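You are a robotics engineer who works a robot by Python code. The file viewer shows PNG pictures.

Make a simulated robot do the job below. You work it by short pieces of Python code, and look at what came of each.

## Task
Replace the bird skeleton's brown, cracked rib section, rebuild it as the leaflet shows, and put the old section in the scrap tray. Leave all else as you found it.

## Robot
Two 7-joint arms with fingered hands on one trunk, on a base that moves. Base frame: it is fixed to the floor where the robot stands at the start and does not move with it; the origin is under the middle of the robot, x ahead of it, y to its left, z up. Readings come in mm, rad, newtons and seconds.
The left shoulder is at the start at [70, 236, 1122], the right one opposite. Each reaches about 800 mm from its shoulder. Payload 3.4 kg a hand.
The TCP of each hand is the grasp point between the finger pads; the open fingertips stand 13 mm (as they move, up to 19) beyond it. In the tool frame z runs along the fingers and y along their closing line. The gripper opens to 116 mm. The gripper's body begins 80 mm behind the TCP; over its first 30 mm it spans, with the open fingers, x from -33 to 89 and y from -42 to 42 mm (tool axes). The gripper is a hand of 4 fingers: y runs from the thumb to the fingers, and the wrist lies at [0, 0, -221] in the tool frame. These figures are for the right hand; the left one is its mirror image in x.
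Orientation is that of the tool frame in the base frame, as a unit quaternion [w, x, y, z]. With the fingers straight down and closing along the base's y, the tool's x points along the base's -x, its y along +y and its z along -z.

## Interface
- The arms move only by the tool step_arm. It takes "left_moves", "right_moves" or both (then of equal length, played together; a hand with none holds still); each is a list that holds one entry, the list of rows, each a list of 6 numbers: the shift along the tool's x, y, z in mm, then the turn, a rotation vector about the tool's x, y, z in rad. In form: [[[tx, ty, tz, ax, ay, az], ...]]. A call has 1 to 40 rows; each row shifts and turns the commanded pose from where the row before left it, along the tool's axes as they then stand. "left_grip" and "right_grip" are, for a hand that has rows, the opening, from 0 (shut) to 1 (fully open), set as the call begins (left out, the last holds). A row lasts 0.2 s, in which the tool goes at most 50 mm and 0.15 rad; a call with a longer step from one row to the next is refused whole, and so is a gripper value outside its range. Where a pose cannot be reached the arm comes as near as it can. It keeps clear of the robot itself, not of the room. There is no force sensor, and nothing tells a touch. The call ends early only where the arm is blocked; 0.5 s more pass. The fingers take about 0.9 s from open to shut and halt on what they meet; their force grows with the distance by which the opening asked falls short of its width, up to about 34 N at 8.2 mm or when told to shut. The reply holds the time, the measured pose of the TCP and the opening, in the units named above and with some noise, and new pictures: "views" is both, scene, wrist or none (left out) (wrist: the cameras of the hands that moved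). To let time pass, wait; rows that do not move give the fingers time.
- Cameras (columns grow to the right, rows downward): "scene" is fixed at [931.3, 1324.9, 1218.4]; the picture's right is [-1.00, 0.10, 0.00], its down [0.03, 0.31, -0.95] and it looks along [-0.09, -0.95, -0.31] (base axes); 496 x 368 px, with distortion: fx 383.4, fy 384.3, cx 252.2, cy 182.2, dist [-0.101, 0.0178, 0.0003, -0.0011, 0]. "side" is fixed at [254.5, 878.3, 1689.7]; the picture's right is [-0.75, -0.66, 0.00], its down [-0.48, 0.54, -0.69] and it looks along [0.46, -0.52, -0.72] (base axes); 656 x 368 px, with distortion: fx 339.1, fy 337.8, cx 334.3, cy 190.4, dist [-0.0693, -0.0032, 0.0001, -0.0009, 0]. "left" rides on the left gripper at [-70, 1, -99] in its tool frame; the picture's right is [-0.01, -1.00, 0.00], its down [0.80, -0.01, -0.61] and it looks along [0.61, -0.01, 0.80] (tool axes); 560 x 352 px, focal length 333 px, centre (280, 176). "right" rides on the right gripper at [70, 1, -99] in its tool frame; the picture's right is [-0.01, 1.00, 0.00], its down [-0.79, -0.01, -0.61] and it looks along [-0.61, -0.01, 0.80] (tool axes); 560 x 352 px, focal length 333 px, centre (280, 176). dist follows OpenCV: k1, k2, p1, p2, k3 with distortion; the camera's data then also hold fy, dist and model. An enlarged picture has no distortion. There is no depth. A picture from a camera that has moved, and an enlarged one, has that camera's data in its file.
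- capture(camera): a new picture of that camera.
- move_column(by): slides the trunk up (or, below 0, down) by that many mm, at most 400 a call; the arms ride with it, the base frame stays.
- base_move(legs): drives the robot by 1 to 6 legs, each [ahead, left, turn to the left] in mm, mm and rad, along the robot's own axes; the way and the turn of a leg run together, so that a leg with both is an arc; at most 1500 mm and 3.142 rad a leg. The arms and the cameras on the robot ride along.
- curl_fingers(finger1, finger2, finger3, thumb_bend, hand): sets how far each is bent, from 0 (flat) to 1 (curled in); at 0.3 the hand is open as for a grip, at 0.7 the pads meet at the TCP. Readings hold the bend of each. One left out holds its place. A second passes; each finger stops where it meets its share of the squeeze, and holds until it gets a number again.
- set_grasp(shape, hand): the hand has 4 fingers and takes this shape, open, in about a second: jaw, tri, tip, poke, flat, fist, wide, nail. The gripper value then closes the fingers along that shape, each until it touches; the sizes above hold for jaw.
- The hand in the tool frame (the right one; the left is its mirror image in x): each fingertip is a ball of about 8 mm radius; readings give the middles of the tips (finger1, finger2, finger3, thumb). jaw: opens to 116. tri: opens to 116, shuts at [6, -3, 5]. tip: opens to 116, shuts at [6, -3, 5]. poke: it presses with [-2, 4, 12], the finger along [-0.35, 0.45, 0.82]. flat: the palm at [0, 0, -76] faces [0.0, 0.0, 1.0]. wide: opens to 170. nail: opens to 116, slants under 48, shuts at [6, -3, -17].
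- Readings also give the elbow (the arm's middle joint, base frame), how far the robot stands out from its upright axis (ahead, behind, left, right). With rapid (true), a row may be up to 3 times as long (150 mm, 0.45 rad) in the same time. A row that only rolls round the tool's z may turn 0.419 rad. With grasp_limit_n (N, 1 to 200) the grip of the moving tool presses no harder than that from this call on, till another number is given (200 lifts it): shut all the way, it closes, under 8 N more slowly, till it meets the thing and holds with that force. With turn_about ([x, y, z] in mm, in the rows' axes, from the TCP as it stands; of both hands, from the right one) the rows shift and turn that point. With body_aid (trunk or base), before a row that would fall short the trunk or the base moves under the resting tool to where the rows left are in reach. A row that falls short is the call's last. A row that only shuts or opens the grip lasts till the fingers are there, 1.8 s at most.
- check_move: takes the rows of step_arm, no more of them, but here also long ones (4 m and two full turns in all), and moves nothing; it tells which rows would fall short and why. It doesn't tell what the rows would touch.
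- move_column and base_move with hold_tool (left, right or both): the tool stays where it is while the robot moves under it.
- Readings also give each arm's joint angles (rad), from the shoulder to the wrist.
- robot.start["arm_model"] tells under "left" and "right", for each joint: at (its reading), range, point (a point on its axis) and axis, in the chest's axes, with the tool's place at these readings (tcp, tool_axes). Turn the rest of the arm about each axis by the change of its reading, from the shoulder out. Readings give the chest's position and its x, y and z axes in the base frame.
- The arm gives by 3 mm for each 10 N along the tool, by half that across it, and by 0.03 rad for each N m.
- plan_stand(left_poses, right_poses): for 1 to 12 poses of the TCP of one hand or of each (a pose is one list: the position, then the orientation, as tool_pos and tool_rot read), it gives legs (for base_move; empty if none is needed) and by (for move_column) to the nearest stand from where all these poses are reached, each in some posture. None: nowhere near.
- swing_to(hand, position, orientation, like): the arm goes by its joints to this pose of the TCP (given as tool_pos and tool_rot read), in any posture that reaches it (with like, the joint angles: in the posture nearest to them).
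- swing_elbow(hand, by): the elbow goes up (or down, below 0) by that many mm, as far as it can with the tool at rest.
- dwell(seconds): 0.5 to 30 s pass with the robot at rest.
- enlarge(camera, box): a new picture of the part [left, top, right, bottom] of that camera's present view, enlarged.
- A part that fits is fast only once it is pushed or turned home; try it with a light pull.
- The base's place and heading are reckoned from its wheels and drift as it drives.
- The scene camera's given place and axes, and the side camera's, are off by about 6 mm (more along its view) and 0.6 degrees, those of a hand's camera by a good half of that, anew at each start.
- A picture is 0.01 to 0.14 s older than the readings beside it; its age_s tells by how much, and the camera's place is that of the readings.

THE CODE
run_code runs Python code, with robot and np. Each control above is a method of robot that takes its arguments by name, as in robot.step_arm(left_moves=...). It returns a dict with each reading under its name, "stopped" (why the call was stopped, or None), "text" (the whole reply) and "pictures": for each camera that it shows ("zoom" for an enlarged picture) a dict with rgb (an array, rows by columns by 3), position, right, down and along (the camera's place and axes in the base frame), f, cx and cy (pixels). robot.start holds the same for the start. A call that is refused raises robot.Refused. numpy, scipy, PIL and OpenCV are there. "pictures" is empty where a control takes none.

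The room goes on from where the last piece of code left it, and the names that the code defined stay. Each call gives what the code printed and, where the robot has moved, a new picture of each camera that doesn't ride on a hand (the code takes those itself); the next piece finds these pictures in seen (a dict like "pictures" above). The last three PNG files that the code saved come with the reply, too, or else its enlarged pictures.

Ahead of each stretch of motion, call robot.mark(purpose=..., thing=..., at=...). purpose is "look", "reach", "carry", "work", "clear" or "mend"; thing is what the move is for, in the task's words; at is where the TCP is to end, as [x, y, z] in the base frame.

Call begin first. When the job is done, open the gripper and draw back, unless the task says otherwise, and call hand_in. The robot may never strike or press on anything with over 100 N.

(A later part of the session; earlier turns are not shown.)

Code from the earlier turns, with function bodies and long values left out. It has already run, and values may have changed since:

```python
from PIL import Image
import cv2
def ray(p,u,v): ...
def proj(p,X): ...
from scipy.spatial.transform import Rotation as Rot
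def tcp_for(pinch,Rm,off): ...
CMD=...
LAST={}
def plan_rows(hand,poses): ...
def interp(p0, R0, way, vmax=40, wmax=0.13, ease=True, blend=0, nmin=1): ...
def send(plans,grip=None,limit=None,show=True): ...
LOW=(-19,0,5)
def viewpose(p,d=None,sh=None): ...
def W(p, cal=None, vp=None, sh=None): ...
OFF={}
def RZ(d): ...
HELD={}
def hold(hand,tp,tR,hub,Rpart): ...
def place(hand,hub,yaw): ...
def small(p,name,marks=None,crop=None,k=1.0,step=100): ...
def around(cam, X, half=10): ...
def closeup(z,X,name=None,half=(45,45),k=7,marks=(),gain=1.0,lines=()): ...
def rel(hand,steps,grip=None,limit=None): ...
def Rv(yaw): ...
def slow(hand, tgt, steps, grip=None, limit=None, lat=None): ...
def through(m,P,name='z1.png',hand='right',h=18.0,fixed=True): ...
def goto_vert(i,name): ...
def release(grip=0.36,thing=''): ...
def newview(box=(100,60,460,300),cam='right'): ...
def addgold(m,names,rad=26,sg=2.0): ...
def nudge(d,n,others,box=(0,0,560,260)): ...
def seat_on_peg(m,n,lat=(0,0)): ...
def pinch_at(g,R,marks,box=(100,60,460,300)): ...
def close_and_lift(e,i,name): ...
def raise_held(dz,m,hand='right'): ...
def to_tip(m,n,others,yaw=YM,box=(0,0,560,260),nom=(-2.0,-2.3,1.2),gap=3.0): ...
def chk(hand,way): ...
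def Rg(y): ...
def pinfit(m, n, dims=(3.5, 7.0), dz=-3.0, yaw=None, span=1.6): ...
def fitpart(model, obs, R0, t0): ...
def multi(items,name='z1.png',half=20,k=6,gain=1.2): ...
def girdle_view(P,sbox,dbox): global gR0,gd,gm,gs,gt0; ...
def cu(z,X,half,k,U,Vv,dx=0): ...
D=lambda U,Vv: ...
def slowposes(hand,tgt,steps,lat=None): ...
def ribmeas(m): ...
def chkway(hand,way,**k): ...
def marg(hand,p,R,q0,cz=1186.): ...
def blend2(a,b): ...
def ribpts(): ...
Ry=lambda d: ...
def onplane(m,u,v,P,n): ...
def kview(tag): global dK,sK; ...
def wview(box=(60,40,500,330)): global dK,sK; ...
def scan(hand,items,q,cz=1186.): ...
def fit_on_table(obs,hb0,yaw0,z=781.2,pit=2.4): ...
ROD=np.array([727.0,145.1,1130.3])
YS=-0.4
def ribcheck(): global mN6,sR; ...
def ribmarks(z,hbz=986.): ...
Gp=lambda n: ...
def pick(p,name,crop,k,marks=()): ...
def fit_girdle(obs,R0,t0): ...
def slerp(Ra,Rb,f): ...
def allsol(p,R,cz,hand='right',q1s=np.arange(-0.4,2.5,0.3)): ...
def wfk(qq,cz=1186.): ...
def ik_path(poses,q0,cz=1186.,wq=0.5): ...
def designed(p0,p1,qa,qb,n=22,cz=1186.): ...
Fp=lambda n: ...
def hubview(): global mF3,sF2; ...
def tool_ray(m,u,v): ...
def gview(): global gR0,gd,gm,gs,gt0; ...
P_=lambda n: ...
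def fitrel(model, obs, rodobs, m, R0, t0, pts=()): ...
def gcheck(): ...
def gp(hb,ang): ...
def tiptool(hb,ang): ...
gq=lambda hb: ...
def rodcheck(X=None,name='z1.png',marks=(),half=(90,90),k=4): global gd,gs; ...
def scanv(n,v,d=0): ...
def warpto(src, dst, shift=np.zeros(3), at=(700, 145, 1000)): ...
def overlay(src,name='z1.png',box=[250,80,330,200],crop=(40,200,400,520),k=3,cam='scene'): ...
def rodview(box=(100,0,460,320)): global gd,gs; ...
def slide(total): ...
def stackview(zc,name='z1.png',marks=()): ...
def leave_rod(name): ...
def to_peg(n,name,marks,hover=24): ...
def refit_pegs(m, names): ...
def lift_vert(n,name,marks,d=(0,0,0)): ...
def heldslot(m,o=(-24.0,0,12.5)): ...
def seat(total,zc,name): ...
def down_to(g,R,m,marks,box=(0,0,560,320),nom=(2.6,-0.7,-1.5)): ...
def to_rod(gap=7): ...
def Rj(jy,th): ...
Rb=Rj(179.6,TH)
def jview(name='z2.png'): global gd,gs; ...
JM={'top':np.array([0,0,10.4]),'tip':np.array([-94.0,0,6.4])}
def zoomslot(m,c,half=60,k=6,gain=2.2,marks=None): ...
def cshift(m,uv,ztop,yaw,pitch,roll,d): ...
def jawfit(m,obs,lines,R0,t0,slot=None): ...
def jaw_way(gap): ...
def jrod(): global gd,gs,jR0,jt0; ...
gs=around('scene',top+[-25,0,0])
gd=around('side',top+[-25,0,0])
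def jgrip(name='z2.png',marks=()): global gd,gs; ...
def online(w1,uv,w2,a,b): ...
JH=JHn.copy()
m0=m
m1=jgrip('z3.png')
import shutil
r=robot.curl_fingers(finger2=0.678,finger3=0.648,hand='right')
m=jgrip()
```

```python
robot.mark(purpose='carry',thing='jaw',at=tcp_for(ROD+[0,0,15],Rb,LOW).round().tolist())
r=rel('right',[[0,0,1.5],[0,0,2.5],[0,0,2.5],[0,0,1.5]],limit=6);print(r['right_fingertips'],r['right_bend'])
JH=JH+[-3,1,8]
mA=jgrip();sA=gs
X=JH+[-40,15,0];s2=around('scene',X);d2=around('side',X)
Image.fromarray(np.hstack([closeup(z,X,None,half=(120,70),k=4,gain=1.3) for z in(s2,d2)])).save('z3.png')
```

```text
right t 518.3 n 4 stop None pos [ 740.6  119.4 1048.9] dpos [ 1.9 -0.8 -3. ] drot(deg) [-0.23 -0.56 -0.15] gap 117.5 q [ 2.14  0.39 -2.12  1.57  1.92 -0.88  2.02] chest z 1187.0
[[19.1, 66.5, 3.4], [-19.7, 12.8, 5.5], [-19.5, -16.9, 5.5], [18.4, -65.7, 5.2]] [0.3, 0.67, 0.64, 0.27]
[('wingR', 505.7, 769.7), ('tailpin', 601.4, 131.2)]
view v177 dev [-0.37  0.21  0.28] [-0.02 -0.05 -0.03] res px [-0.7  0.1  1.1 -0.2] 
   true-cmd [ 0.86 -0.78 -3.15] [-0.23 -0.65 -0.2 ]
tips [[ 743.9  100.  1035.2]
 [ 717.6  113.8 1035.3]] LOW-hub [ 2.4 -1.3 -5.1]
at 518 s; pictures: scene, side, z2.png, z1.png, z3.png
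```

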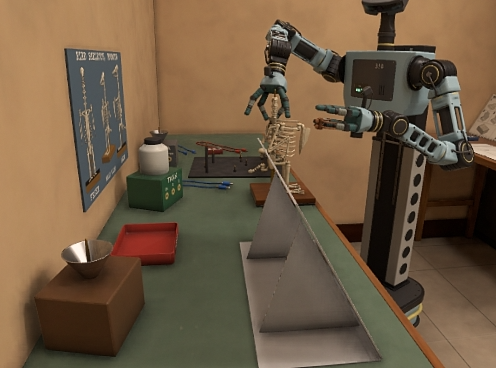

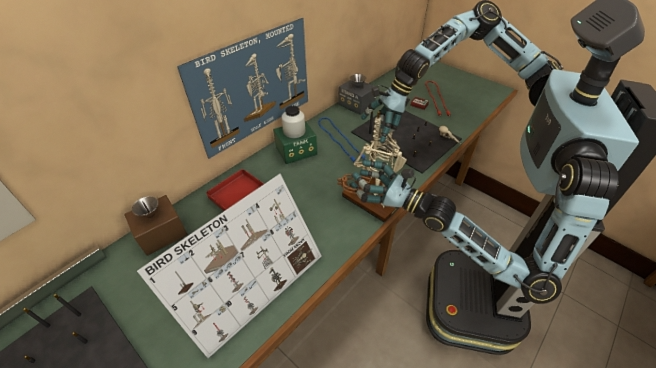

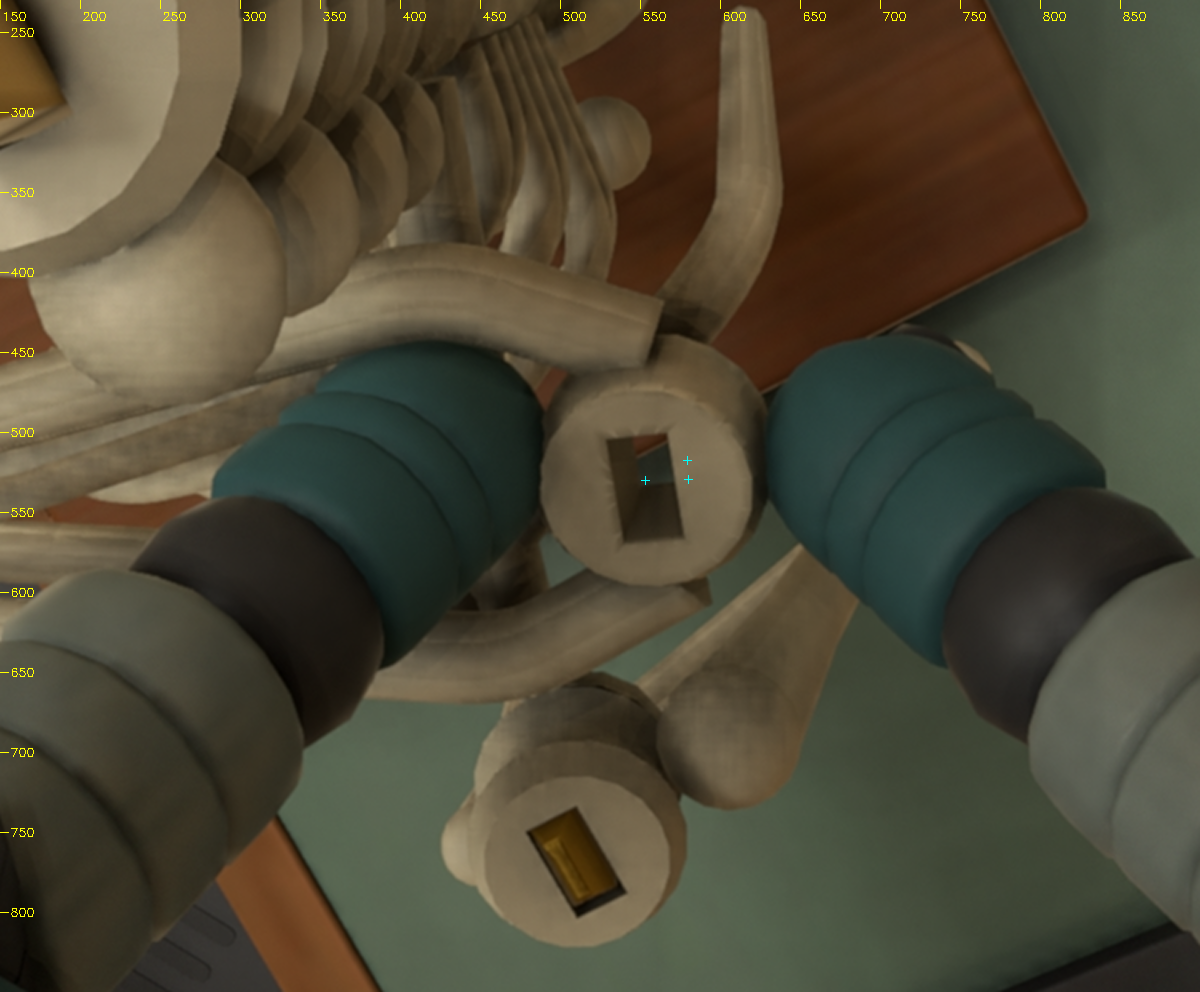

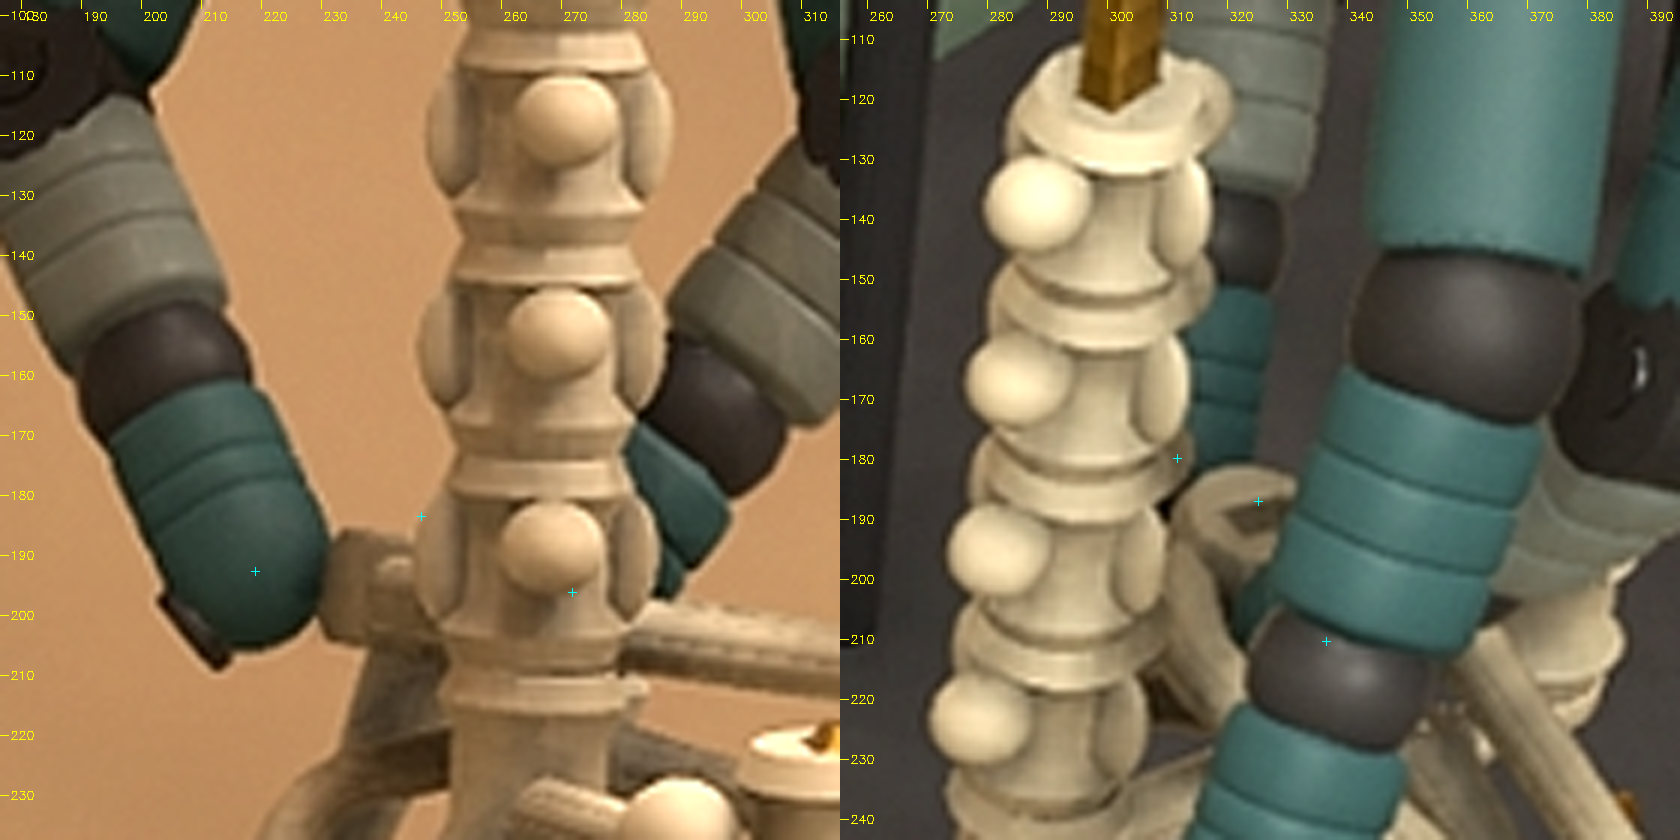

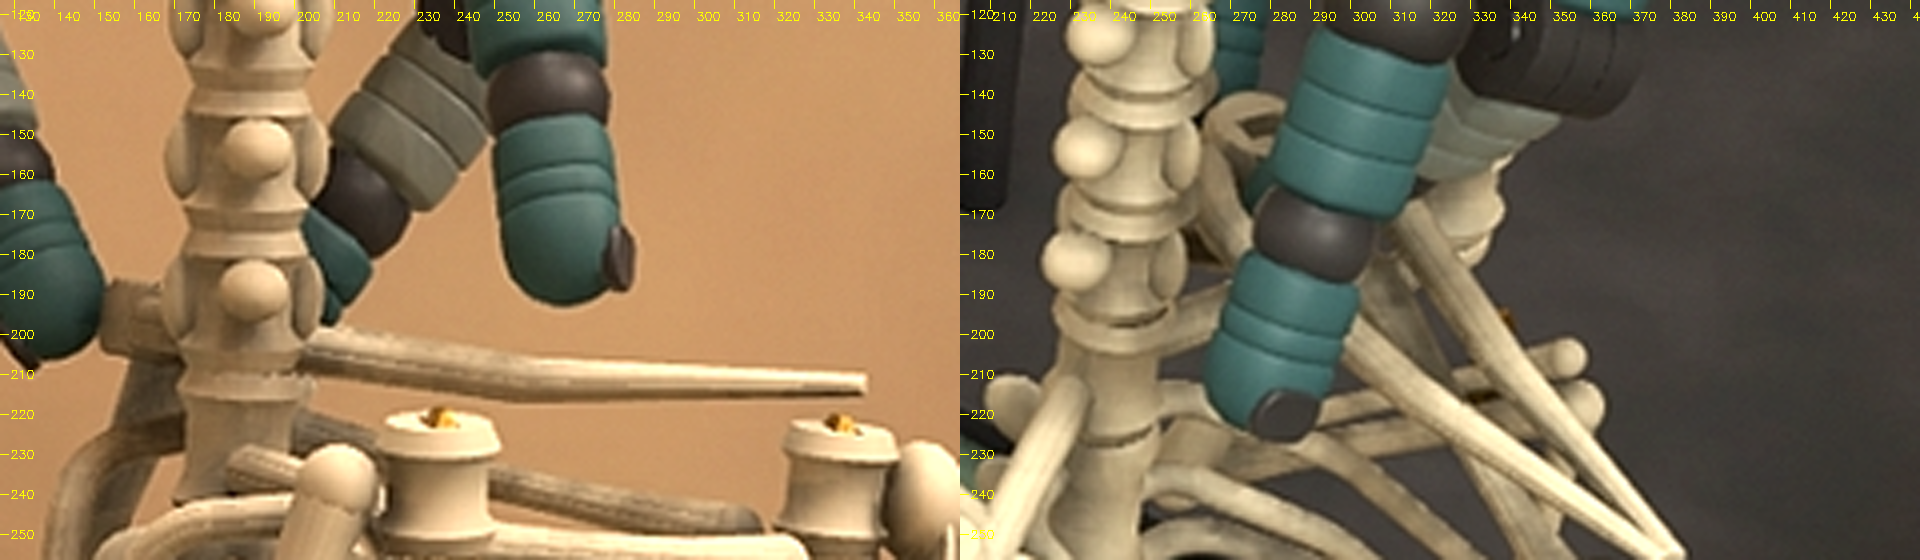

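```python
Image.fromarray(zoomslot(mA,(554,534),80,k=6,gain=1.8)).save('z1.png')
tp,tR=viewpose(mA);R0=RZ(159+180);t0=tp+tR@LOW-[0,0,8]
Rq,tq=jawfit(mA,[('top',mA,553.5,534.5),('top',s2,166,186.8),('tip',s2,342,212.3),('tip',d2,380,254),('top',d2,277,148)],[(mA,200,543)],R0,t0,slot=([-2,-3.8,10.4],[11,-33]))
for f in np.array(LAST['right']['right_fingertips'])[1:3]: print(Rq.T@(tp+tR@f-tq))
for uv in[(216.3,190.7)]:
    o,d=ray(W(sA),*uv);P=o+d*(100-o[1])/d[1];print('rear ball from scene',P,Rq.T@(P-tq))
```

```text
res [ 0.2 -2.8  2.6 -0.2 -0.4 -1.5 -3.8  3.   1.4 -0.9  3.6 -1.9 -1. ] t [ 731.56  107.82 1029.44] ypr [-21.11  -5.87   6.48]
[14.85 -2.38  4.57]
[-14.48   1.42   7.27]
rear ball from scene [ 745.4   100.   1036.33] [16.35 -1.71  5.47]
at 518 s; pictures: z1.png
```

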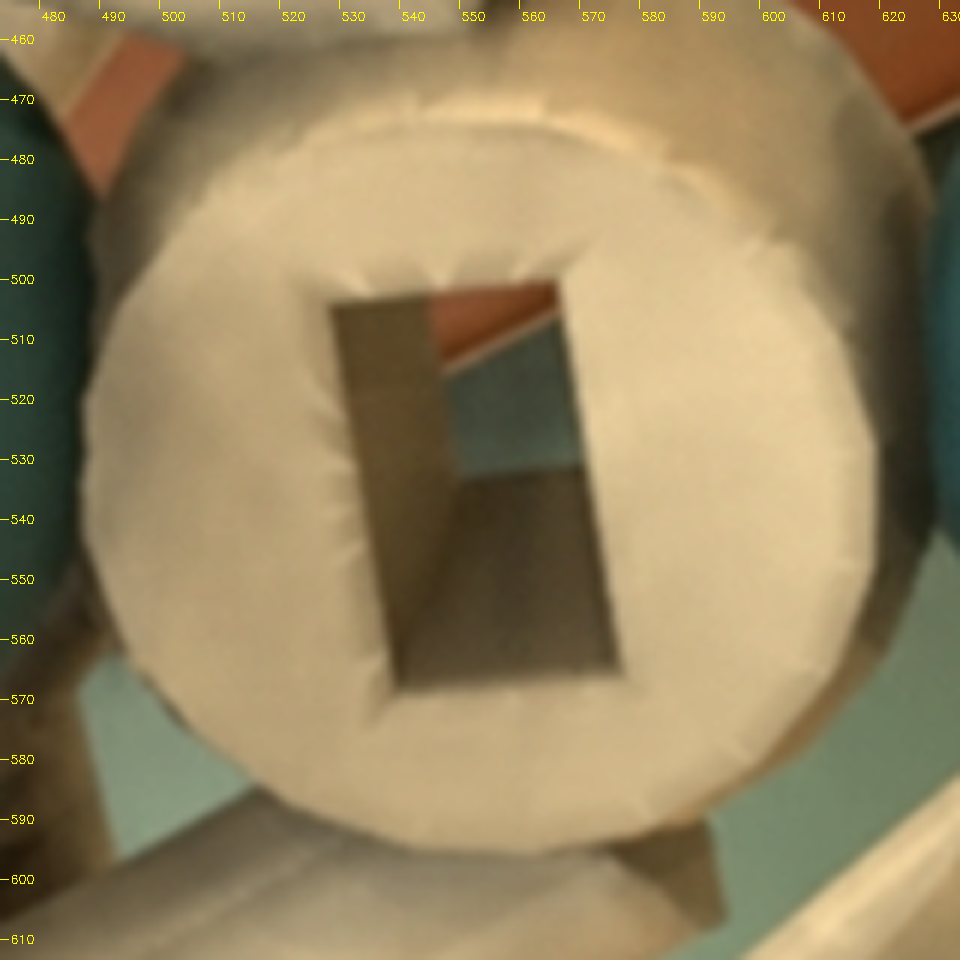

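```python
JM['rear']=np.array([6.9,1.0,10.4])
Rq,tq=jawfit(mA,[('top',mA,552.6,534.7),('rear',s2,153,186.6),('tip',s2,342,212.3),('tip',d2,380,254)],[],R0,t0,slot=([-2,-3.8,10.4],[11,-35.5]))
for f in np.array(LAST['right']['right_fingertips'])[1:3]: print(Rq.T@(tp+tR@f-tq))
o,d=ray(W(sA),216.3,190.7);P=o+d*(100-o[1])/d[1];print('rear ball from scene',P,Rq.T@(P-tq))
pts=[tq+Rq@np.array(x) for x in[(0,0,10.4),(0,0,0),(-93.8,0,11.6),(-15,13.5,5.2),(-15,-13.5,5.2),(-48,8,5),(-48,-8,5)]]
small(mA,'z1.png',marks=[proj(W(mA),P) for P in pts],crop=(0,280,750,750),k=1.6,step=50)
Image.fromarray(np.hstack([closeup(z,X,None,half=(120,80),k=4,gain=1.3,marks=pts) for z in(s2,d2)])).save('z3.png')
```

```text
res [ 1.4 -0.4  2.8 -1.3  0.1 -0.9  0.6  2.4 -2.3  0.5] t [ 731.42  107.43 1028.95] ypr [-19.99  -5.93   7.03]
[14.84 -2.14  5.05]
[-14.42   2.25   7.66]
rear ball from scene [ 745.4   100.   1036.33] [16.35 -1.49  5.94]
at 518 s; pictures: z1.png, z3.png
```

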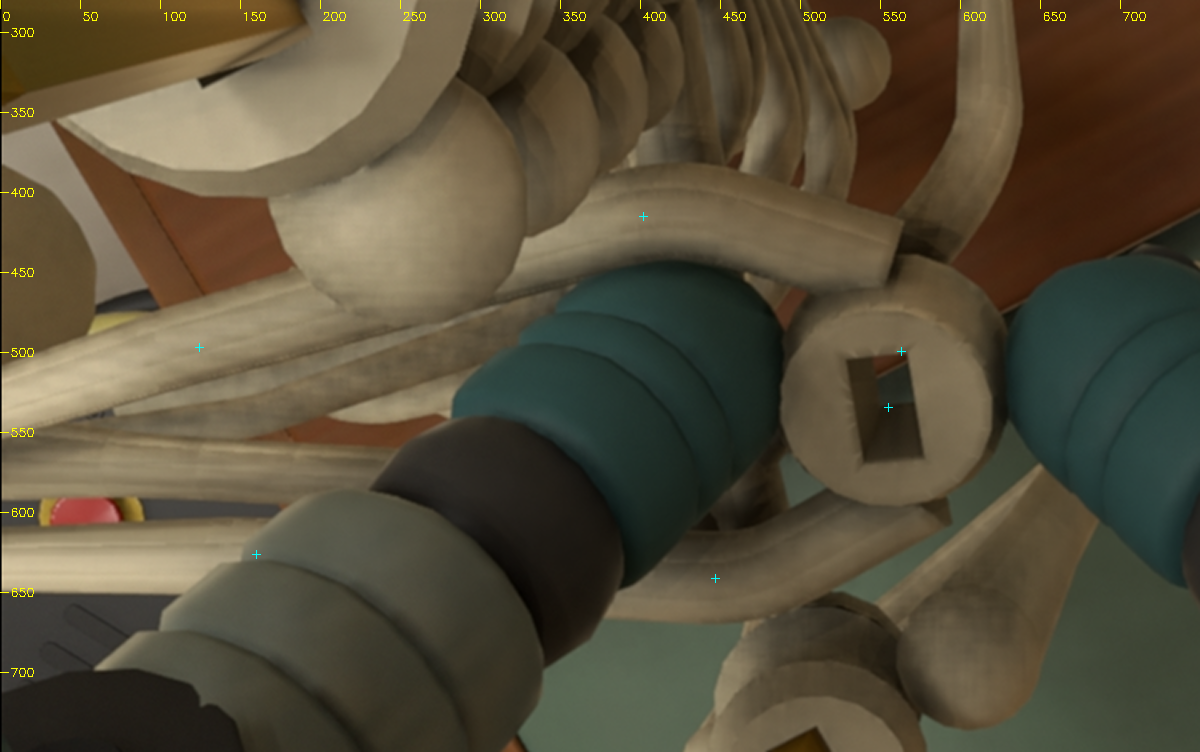

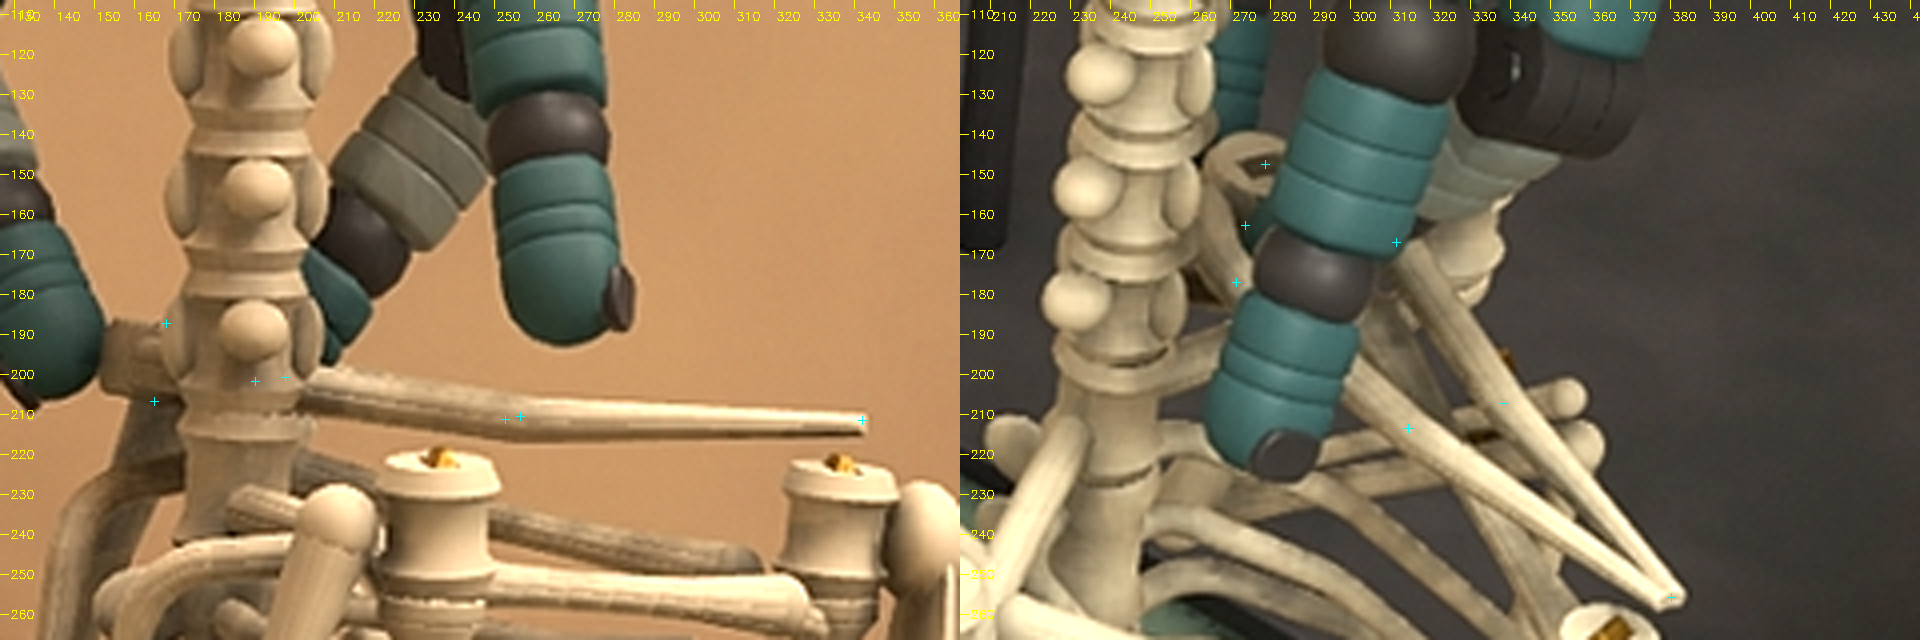

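```python
tp,tR=viewpose(mA);hold('right',tp,tR,tq,Rq@Ry(1.0));print(HELD['right'][0])
OFF['right']=(np.array([1.2,-0.5,-2.0]),Rot.from_rotvec(np.radians([-0.1,-0.7,-0.5])).as_matrix())
p,R=CMD['right']
way=[(p+[0,-3,14],R),place('right',[730,101,1095],-6),place('right',[728,108,1146],YS),place('right',ROD+[0,-6,18],YS)]
ps=interp(p,R,way,blend=14,wmax=0.1,vmax=24)[:-1]+[place('right',ROD+[0,y,z],YS) for y,z in((-5,18),(-1,14),(0,10),(0,8.5))]
print(len(ps));c=robot.check_move(right_moves=[plan_rows('right',ps+[place('right',ROD+[0,0,-26],YS)])]);print(c['text'].split('\n')[0])
o,Rr=HELD['right']
for P,Rw in ps: print((P+Rw@o).round(0),end=' ')
if 'every row is in reach' in c['text']:
    r=send({'right':ps});print(r['right_fingertips']);m=jrod()
```

```text
[-21.66  -1.71  11.51]
12
every row is in reach
[ 730.  106. 1041.] [ 730.  104. 1057.] [ 729.  103. 1073.] [ 729.  102. 1089.] [ 728.  103. 1108.] [ 727.  106. 1129.] [ 727.  114. 1146.] [ 726.  130. 1150.] [ 726.  141. 1150.] [ 726.  145. 1146.] [ 726.  146. 1142.] [ 726.  146. 1141.] right t 521.2 n 12 stop None pos [ 731.6  163.  1156.6] dpos [ 0.4  1.1 -1.8] drot(deg) [-0.09 -0.75 -0.76] gap 117.5 q [ 2.06  0.13 -1.85  0.91  2.2  -1.41  1.4 ] chest z 1188.2
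[[19.1, 66.5, 3.4], [-19.6, 12.4, 4.6], [-19.5, -16.9, 5.5], [18.4, -65.7, 5.2]]
[('wingR', 1143.1, 539.4), ('stpin', 769.5, 275.1), ('tailpin', 1303.7, 105.2)]
view v178 dev [-0.4  -0.09 -1.31] [-0.04 -0.01 -0.02] res px [-1.6 -3.6  0.7  1.   0.7  1.8] 
   true-cmd [-0.32  0.69 -3.29] [-0.09 -0.71 -0.68]
hub-ROD [-1.57  1.21  7.21] [-0.58 -0.01  0.01]
scene rod [155.4 200.2] top [160.  164.8] bottom [159.3 185.9] tip [341.1 167.1]
side rod [245.9 168. ] top [250.5 139.7] bottom [248.5 157.8] tip [410.7 213.1]
right rod [1142.2  405.2] top [1116.4  453.9] bottom [1123.2  419. ] tip [298.5 548.9]
at 521 s; pictures: scene, side, z1.png, z2.png
```

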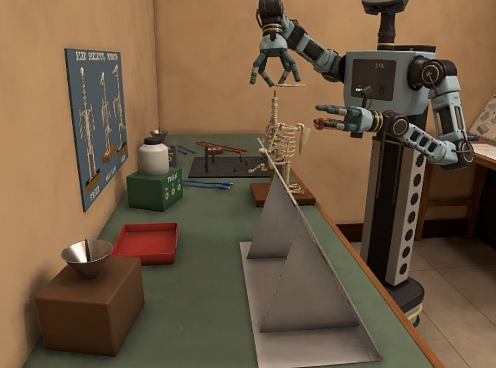

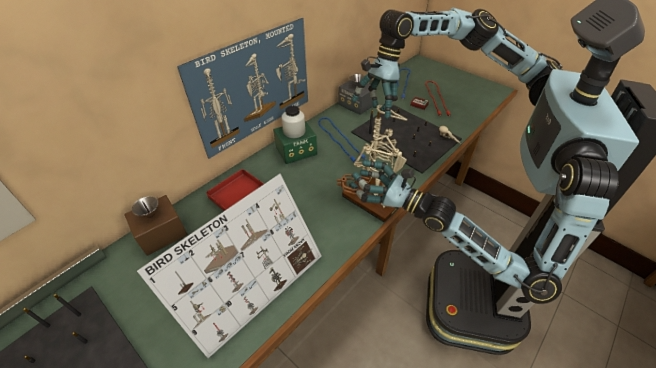

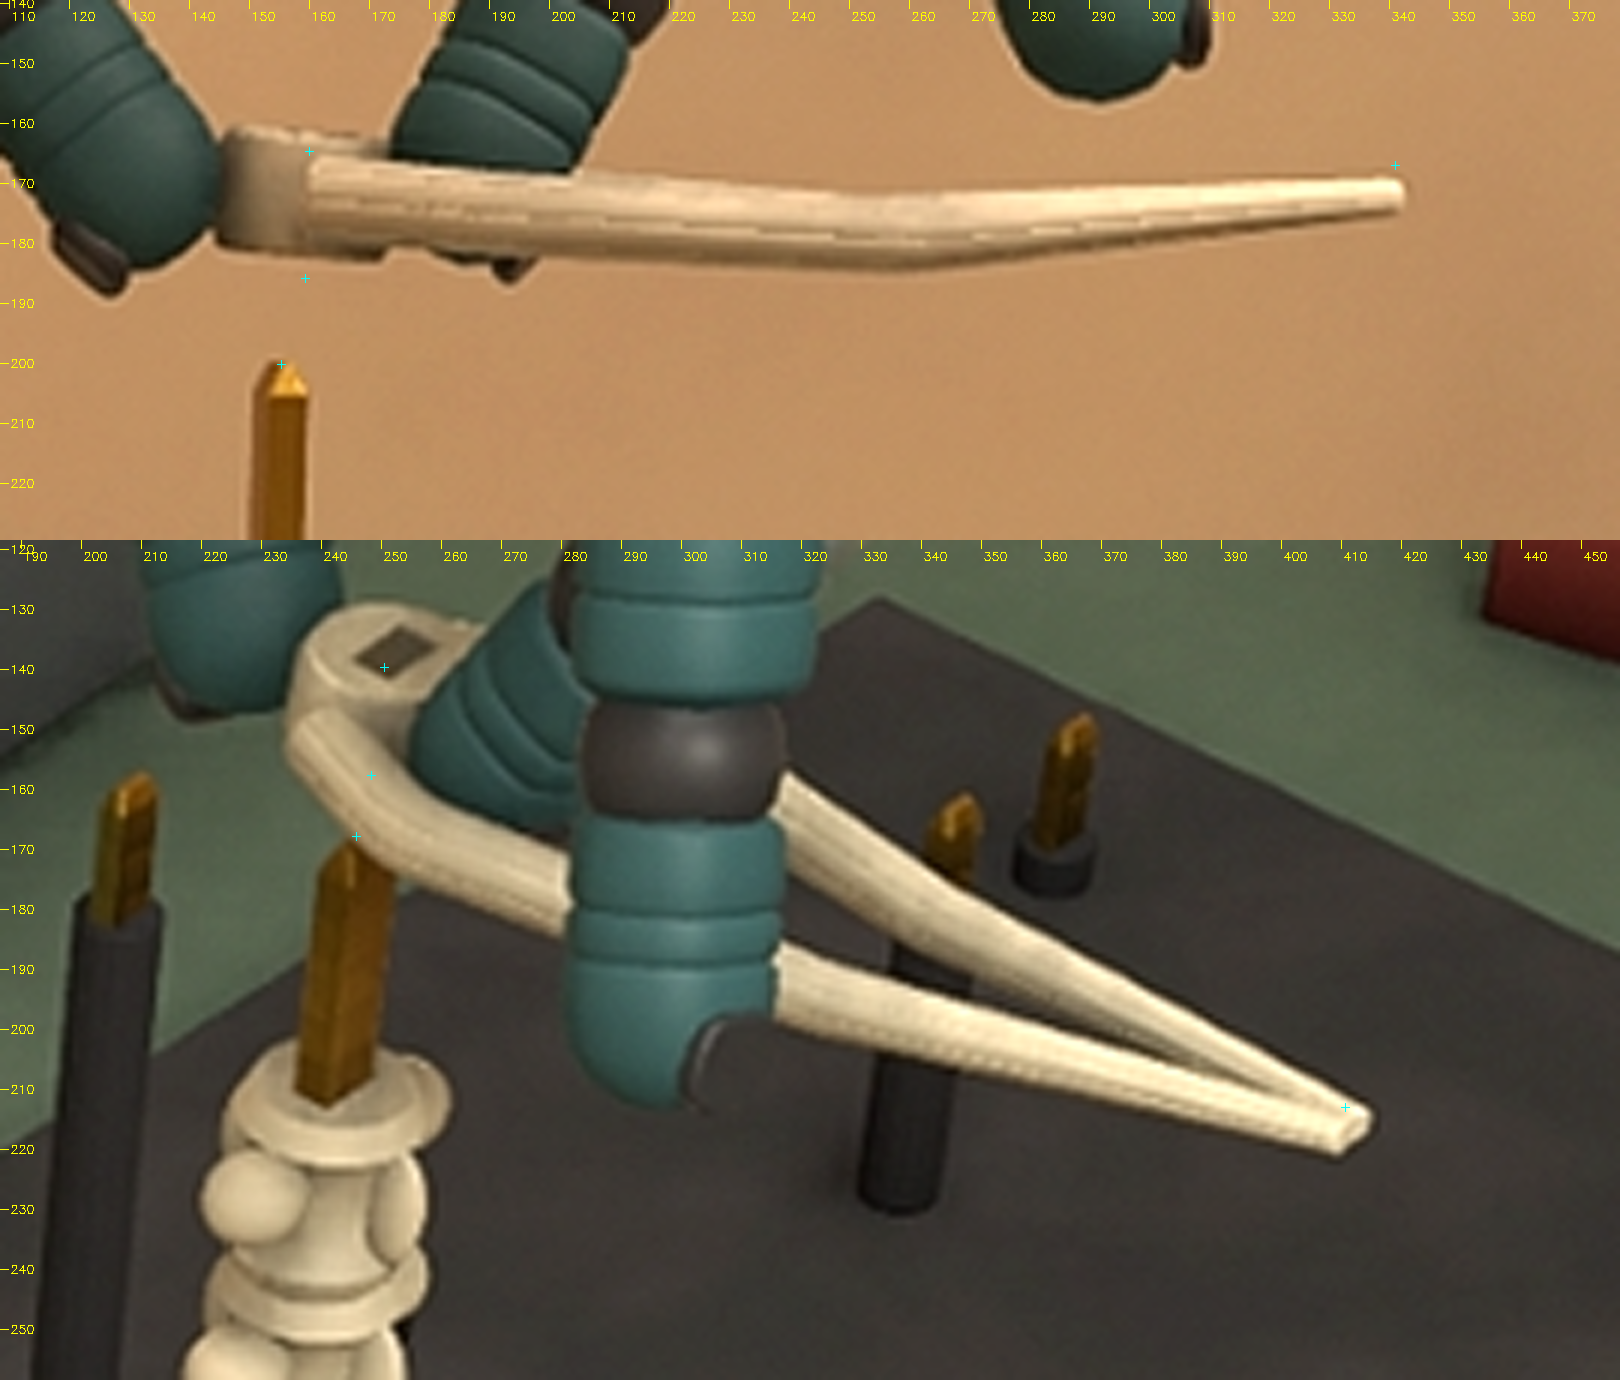

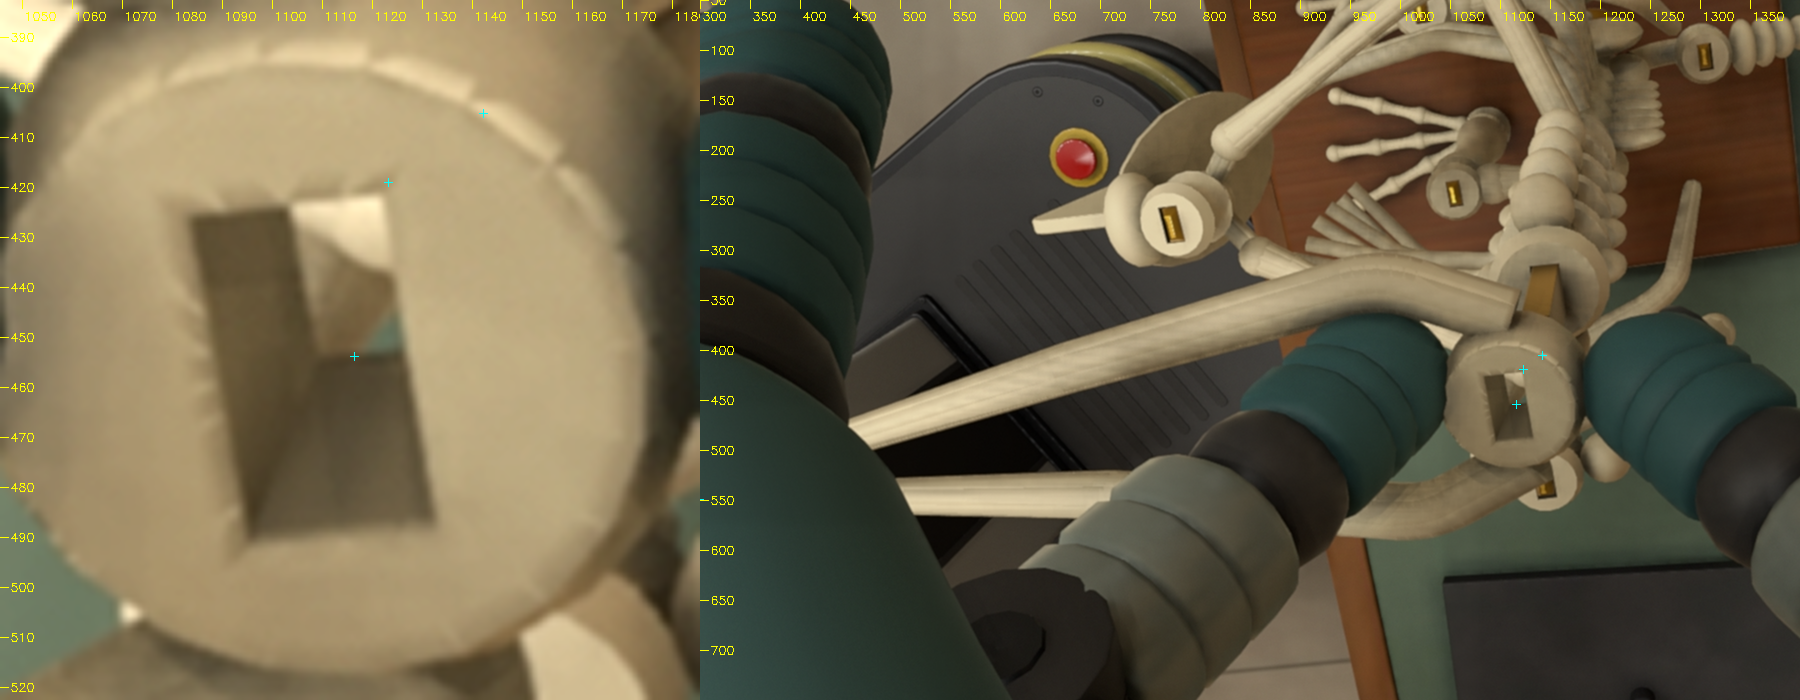

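```python
m=jrod()
```

```text
[('wingR', 1143.0, 539.4), ('stpin', 769.5, 275.1), ('tailpin', 1303.7, 105.2)]
view v179 dev [-0.4  -0.08 -1.32] [-0.04 -0.01 -0.02] res px [-1.6 -3.6  0.7  1.   0.6  1.8] 
   true-cmd [-0.32  0.7  -3.29] [-0.09 -0.71 -0.68]
hub-ROD [-1.57  1.22  7.2 ] [-0.58 -0.01  0.01]
scene rod [155.4 200.2] top [160.  164.8] bottom [159.3 185.9] tip [341.1 167.2]
side rod [245.9 168. ] top [250.5 139.7] bottom [248.4 157.8] tip [410.7 213.1]
right rod [1142.2  405.3] top [1116.4  453.9] bottom [1123.2  419. ] tip [298.5 548.9]
at 521 s; pictures: z1.png, z2.png
```

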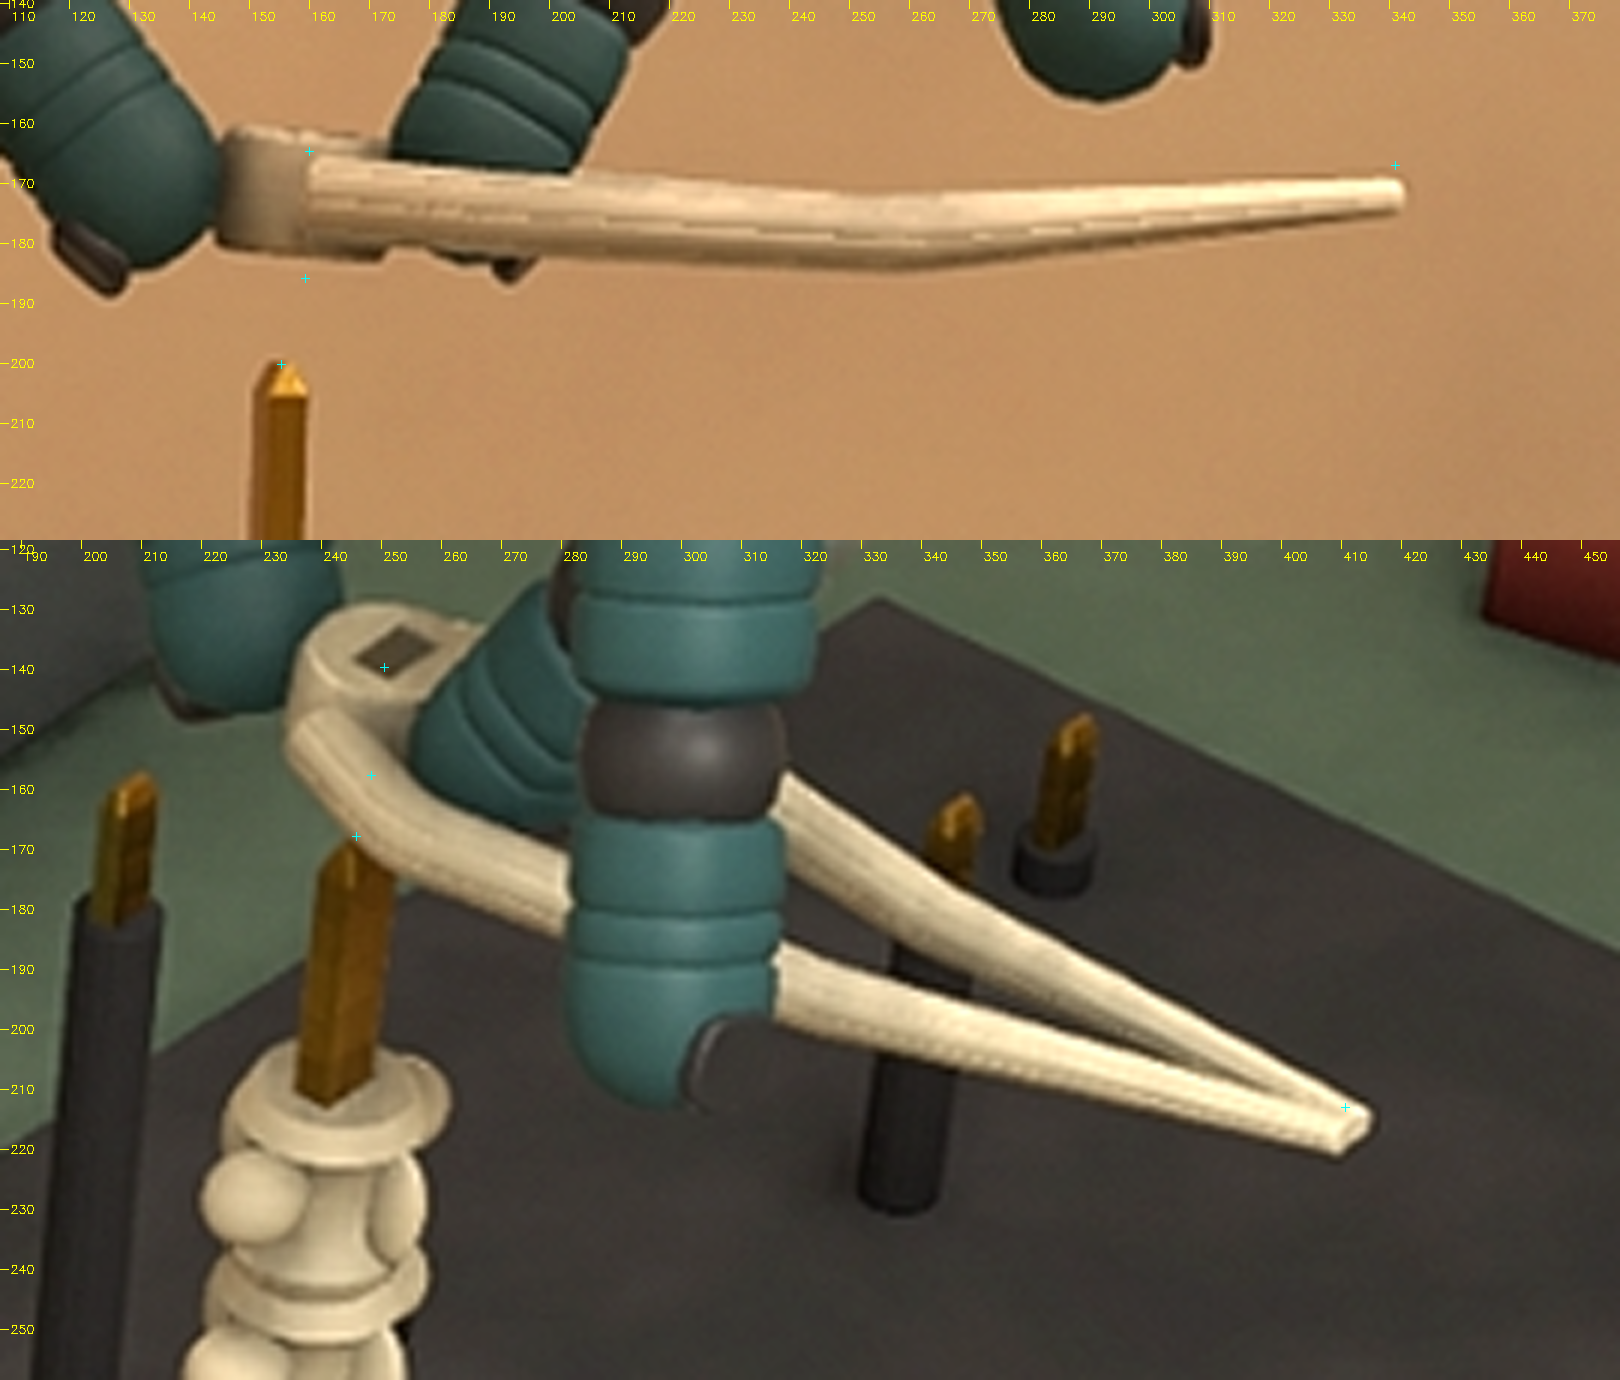

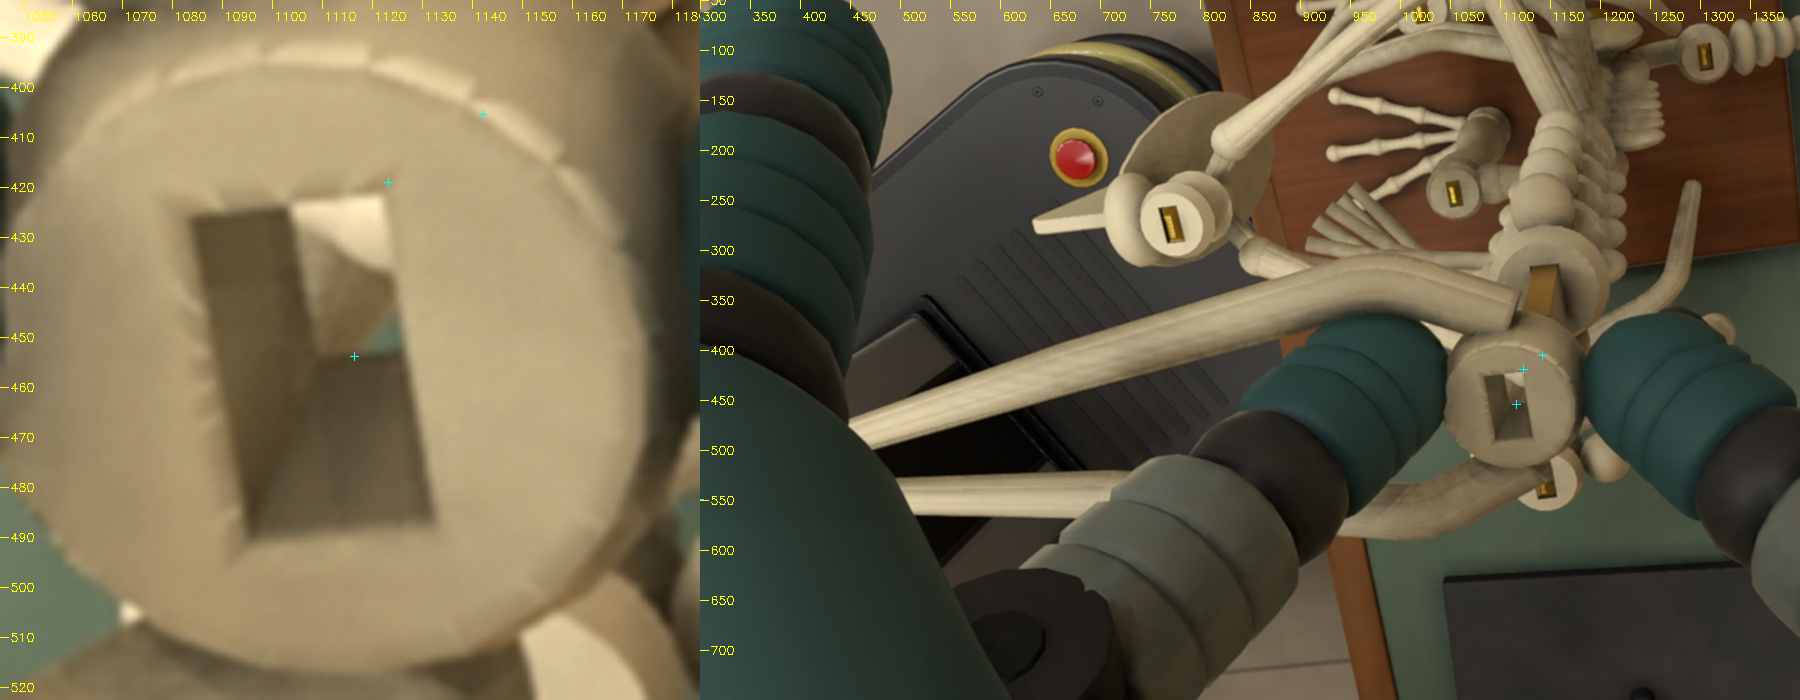

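```python
obs=[('top',gs,158.9,162.0),('tip',gs,342.3,172.0),('top',gd,252.3,137.2),('tip',gd,413,217.0),('top',m,1107.7,456.3)]
R1,t1=jawfit(m,obs,[],jR0,jt0,slot=([-2,-3.8,10.4],np.array([14.,-36.5])))
print(t1-ROD)
# without the hand camera's position
R2,t2=jawfit(m,obs[:4],[],jR0,jt0,slot=([-2,-3.8,10.4],np.array([14.,-36.5])))
print(t2-ROD)
w=W(m)
for z in (0,-5,-10,-15,-20,-24.5): print(z,proj(w,ROD+[0,0,z]).round(1), proj(w,ROD+[-1.75,-3.5,z]).round(1),proj(w,ROD+[1.75,-3.5,z]).round(1))
zoomslot(m,(1140,340),60,k=8,gain=1.3).shape
Image.fromarray(zoomslot(m,(1140,340),60,k=8,gain=1.3,marks=[proj(w,ROD+[a,-3.5,z]) for a in(-1.75,1.75) for z in(-24.5,-15,-8)])).save('z1.png')
```

```text
res [ 3.5 -0.4 -1.7  0.2 -0.9  0.7 -1.  -0.2  0.1  0.6 -1.1  0.2] t [ 725.34  146.72 1139.08] ypr [ 0.47 -3.54  0.18]
[-1.66  1.62  8.78]
res [ 2.8 -0.1 -1.9  0.3  0.7 -0.2 -1.  -0.3 -1.3  0.2] t [ 725.4   145.48 1138.91] ypr [-0.21 -3.45 -0.11]
[-1.6   0.38  8.61]
0 [1142.2  405.3] [1132.3  434.8] [1161.5  431. ]
-5 [1144.5  391.2] [1134.8  419.9] [1163.2  416.2]
-10 [1146.6  377.9] [1137.2  405.9] [1164.8  402.2]
-15 [1148.6  365.3] [1139.5  392.6] [1166.3  389. ]
-20 [1150.5  353.3] [1141.6  380. ] [1167.7  376.5]
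-24.5 [1152.1  343.2] [1143.4  369.3] [1168.9  365.9]
at 521 s; pictures: z1.png
```

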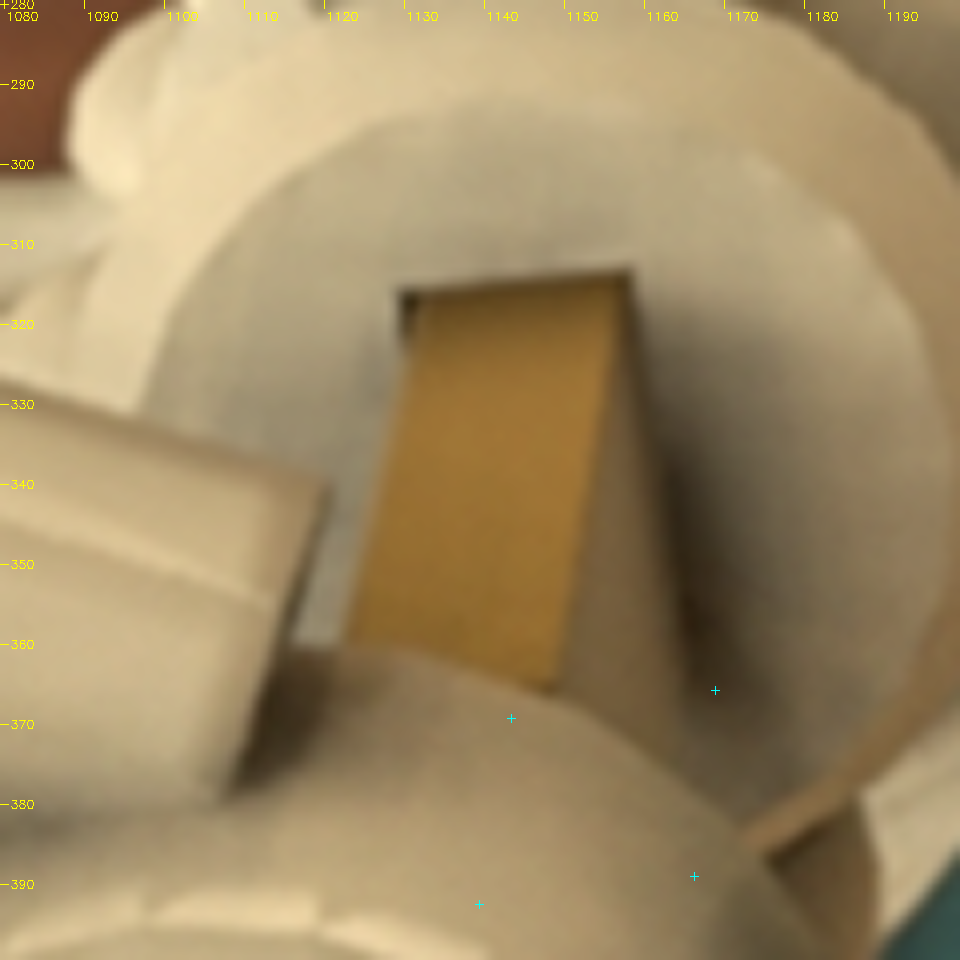

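```python
robot.mark(purpose='carry',thing='jaw',at=[732,162,1126])
tp,tR=viewpose(m)
hub=ROD+[-1.1,0.5,8.8];Rjaw=RZ(0.0)@Ry(-3.5)
hold('right',tp,tR,ROD+[-1.6,1.2,8.0],Rjaw)
def relmove(hand,piv,d,dR):
    p,R=CMD[hand];o=OFF[hand][0]
    return (piv+d+dR@(p+o-piv)-o,dR@R)
tgt=relmove('right',hub,np.array([1.1,-0.5,-6.3]),RZ(-0.4)@Ry(3.0))
r=slow('right',tgt,[1,1.3,1.3,1],lat=[1.5,1.5,1,0.3])
print(r['right_finger_gap'])
m=jrod()
```

```text
right t 522.6 n 4 stop None pos [ 733.9  161.5 1150.2] dpos [ 0.6  0.1 -1.5] drot(deg) [ 0.09 -0.9  -0.73] gap 117.5 q [ 2.03  0.12 -1.83  0.87  2.22 -1.43  1.39] chest z 1188.2
117.5
[('wingR', 1158.1, 537.7), ('stpin', 784.5, 273.4), ('tailpin', 1341.7, 99.8)]
view v180 dev [ 0.41  0.25 -0.2 ] [-0.02 -0.04 -0.05] res px [-0.6  0.7  0.7 -1.5  0.2  0.5] 
   true-cmd [ 0.21 -0.6  -2.11] [ 0.06 -0.87 -0.78]
hub-ROD [ 0.07 -0.54  2.75] [-0.5  -0.66  0.2 ]
scene rod [161.3 194.4] top [162.  167.7] bottom [161.1 188.7] tip [342.6 172.1]
side rod [245.9 168. ] top [249.2 144.8] bottom [247.  162.8] tip [408.4 219.9]
right rod [1123.9  408.7] top [1109.6  457.6] bottom [1122.4  421.7] tip [325.4 538.1]
at 523 s; pictures: scene, side, z1.png, z2.png
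```

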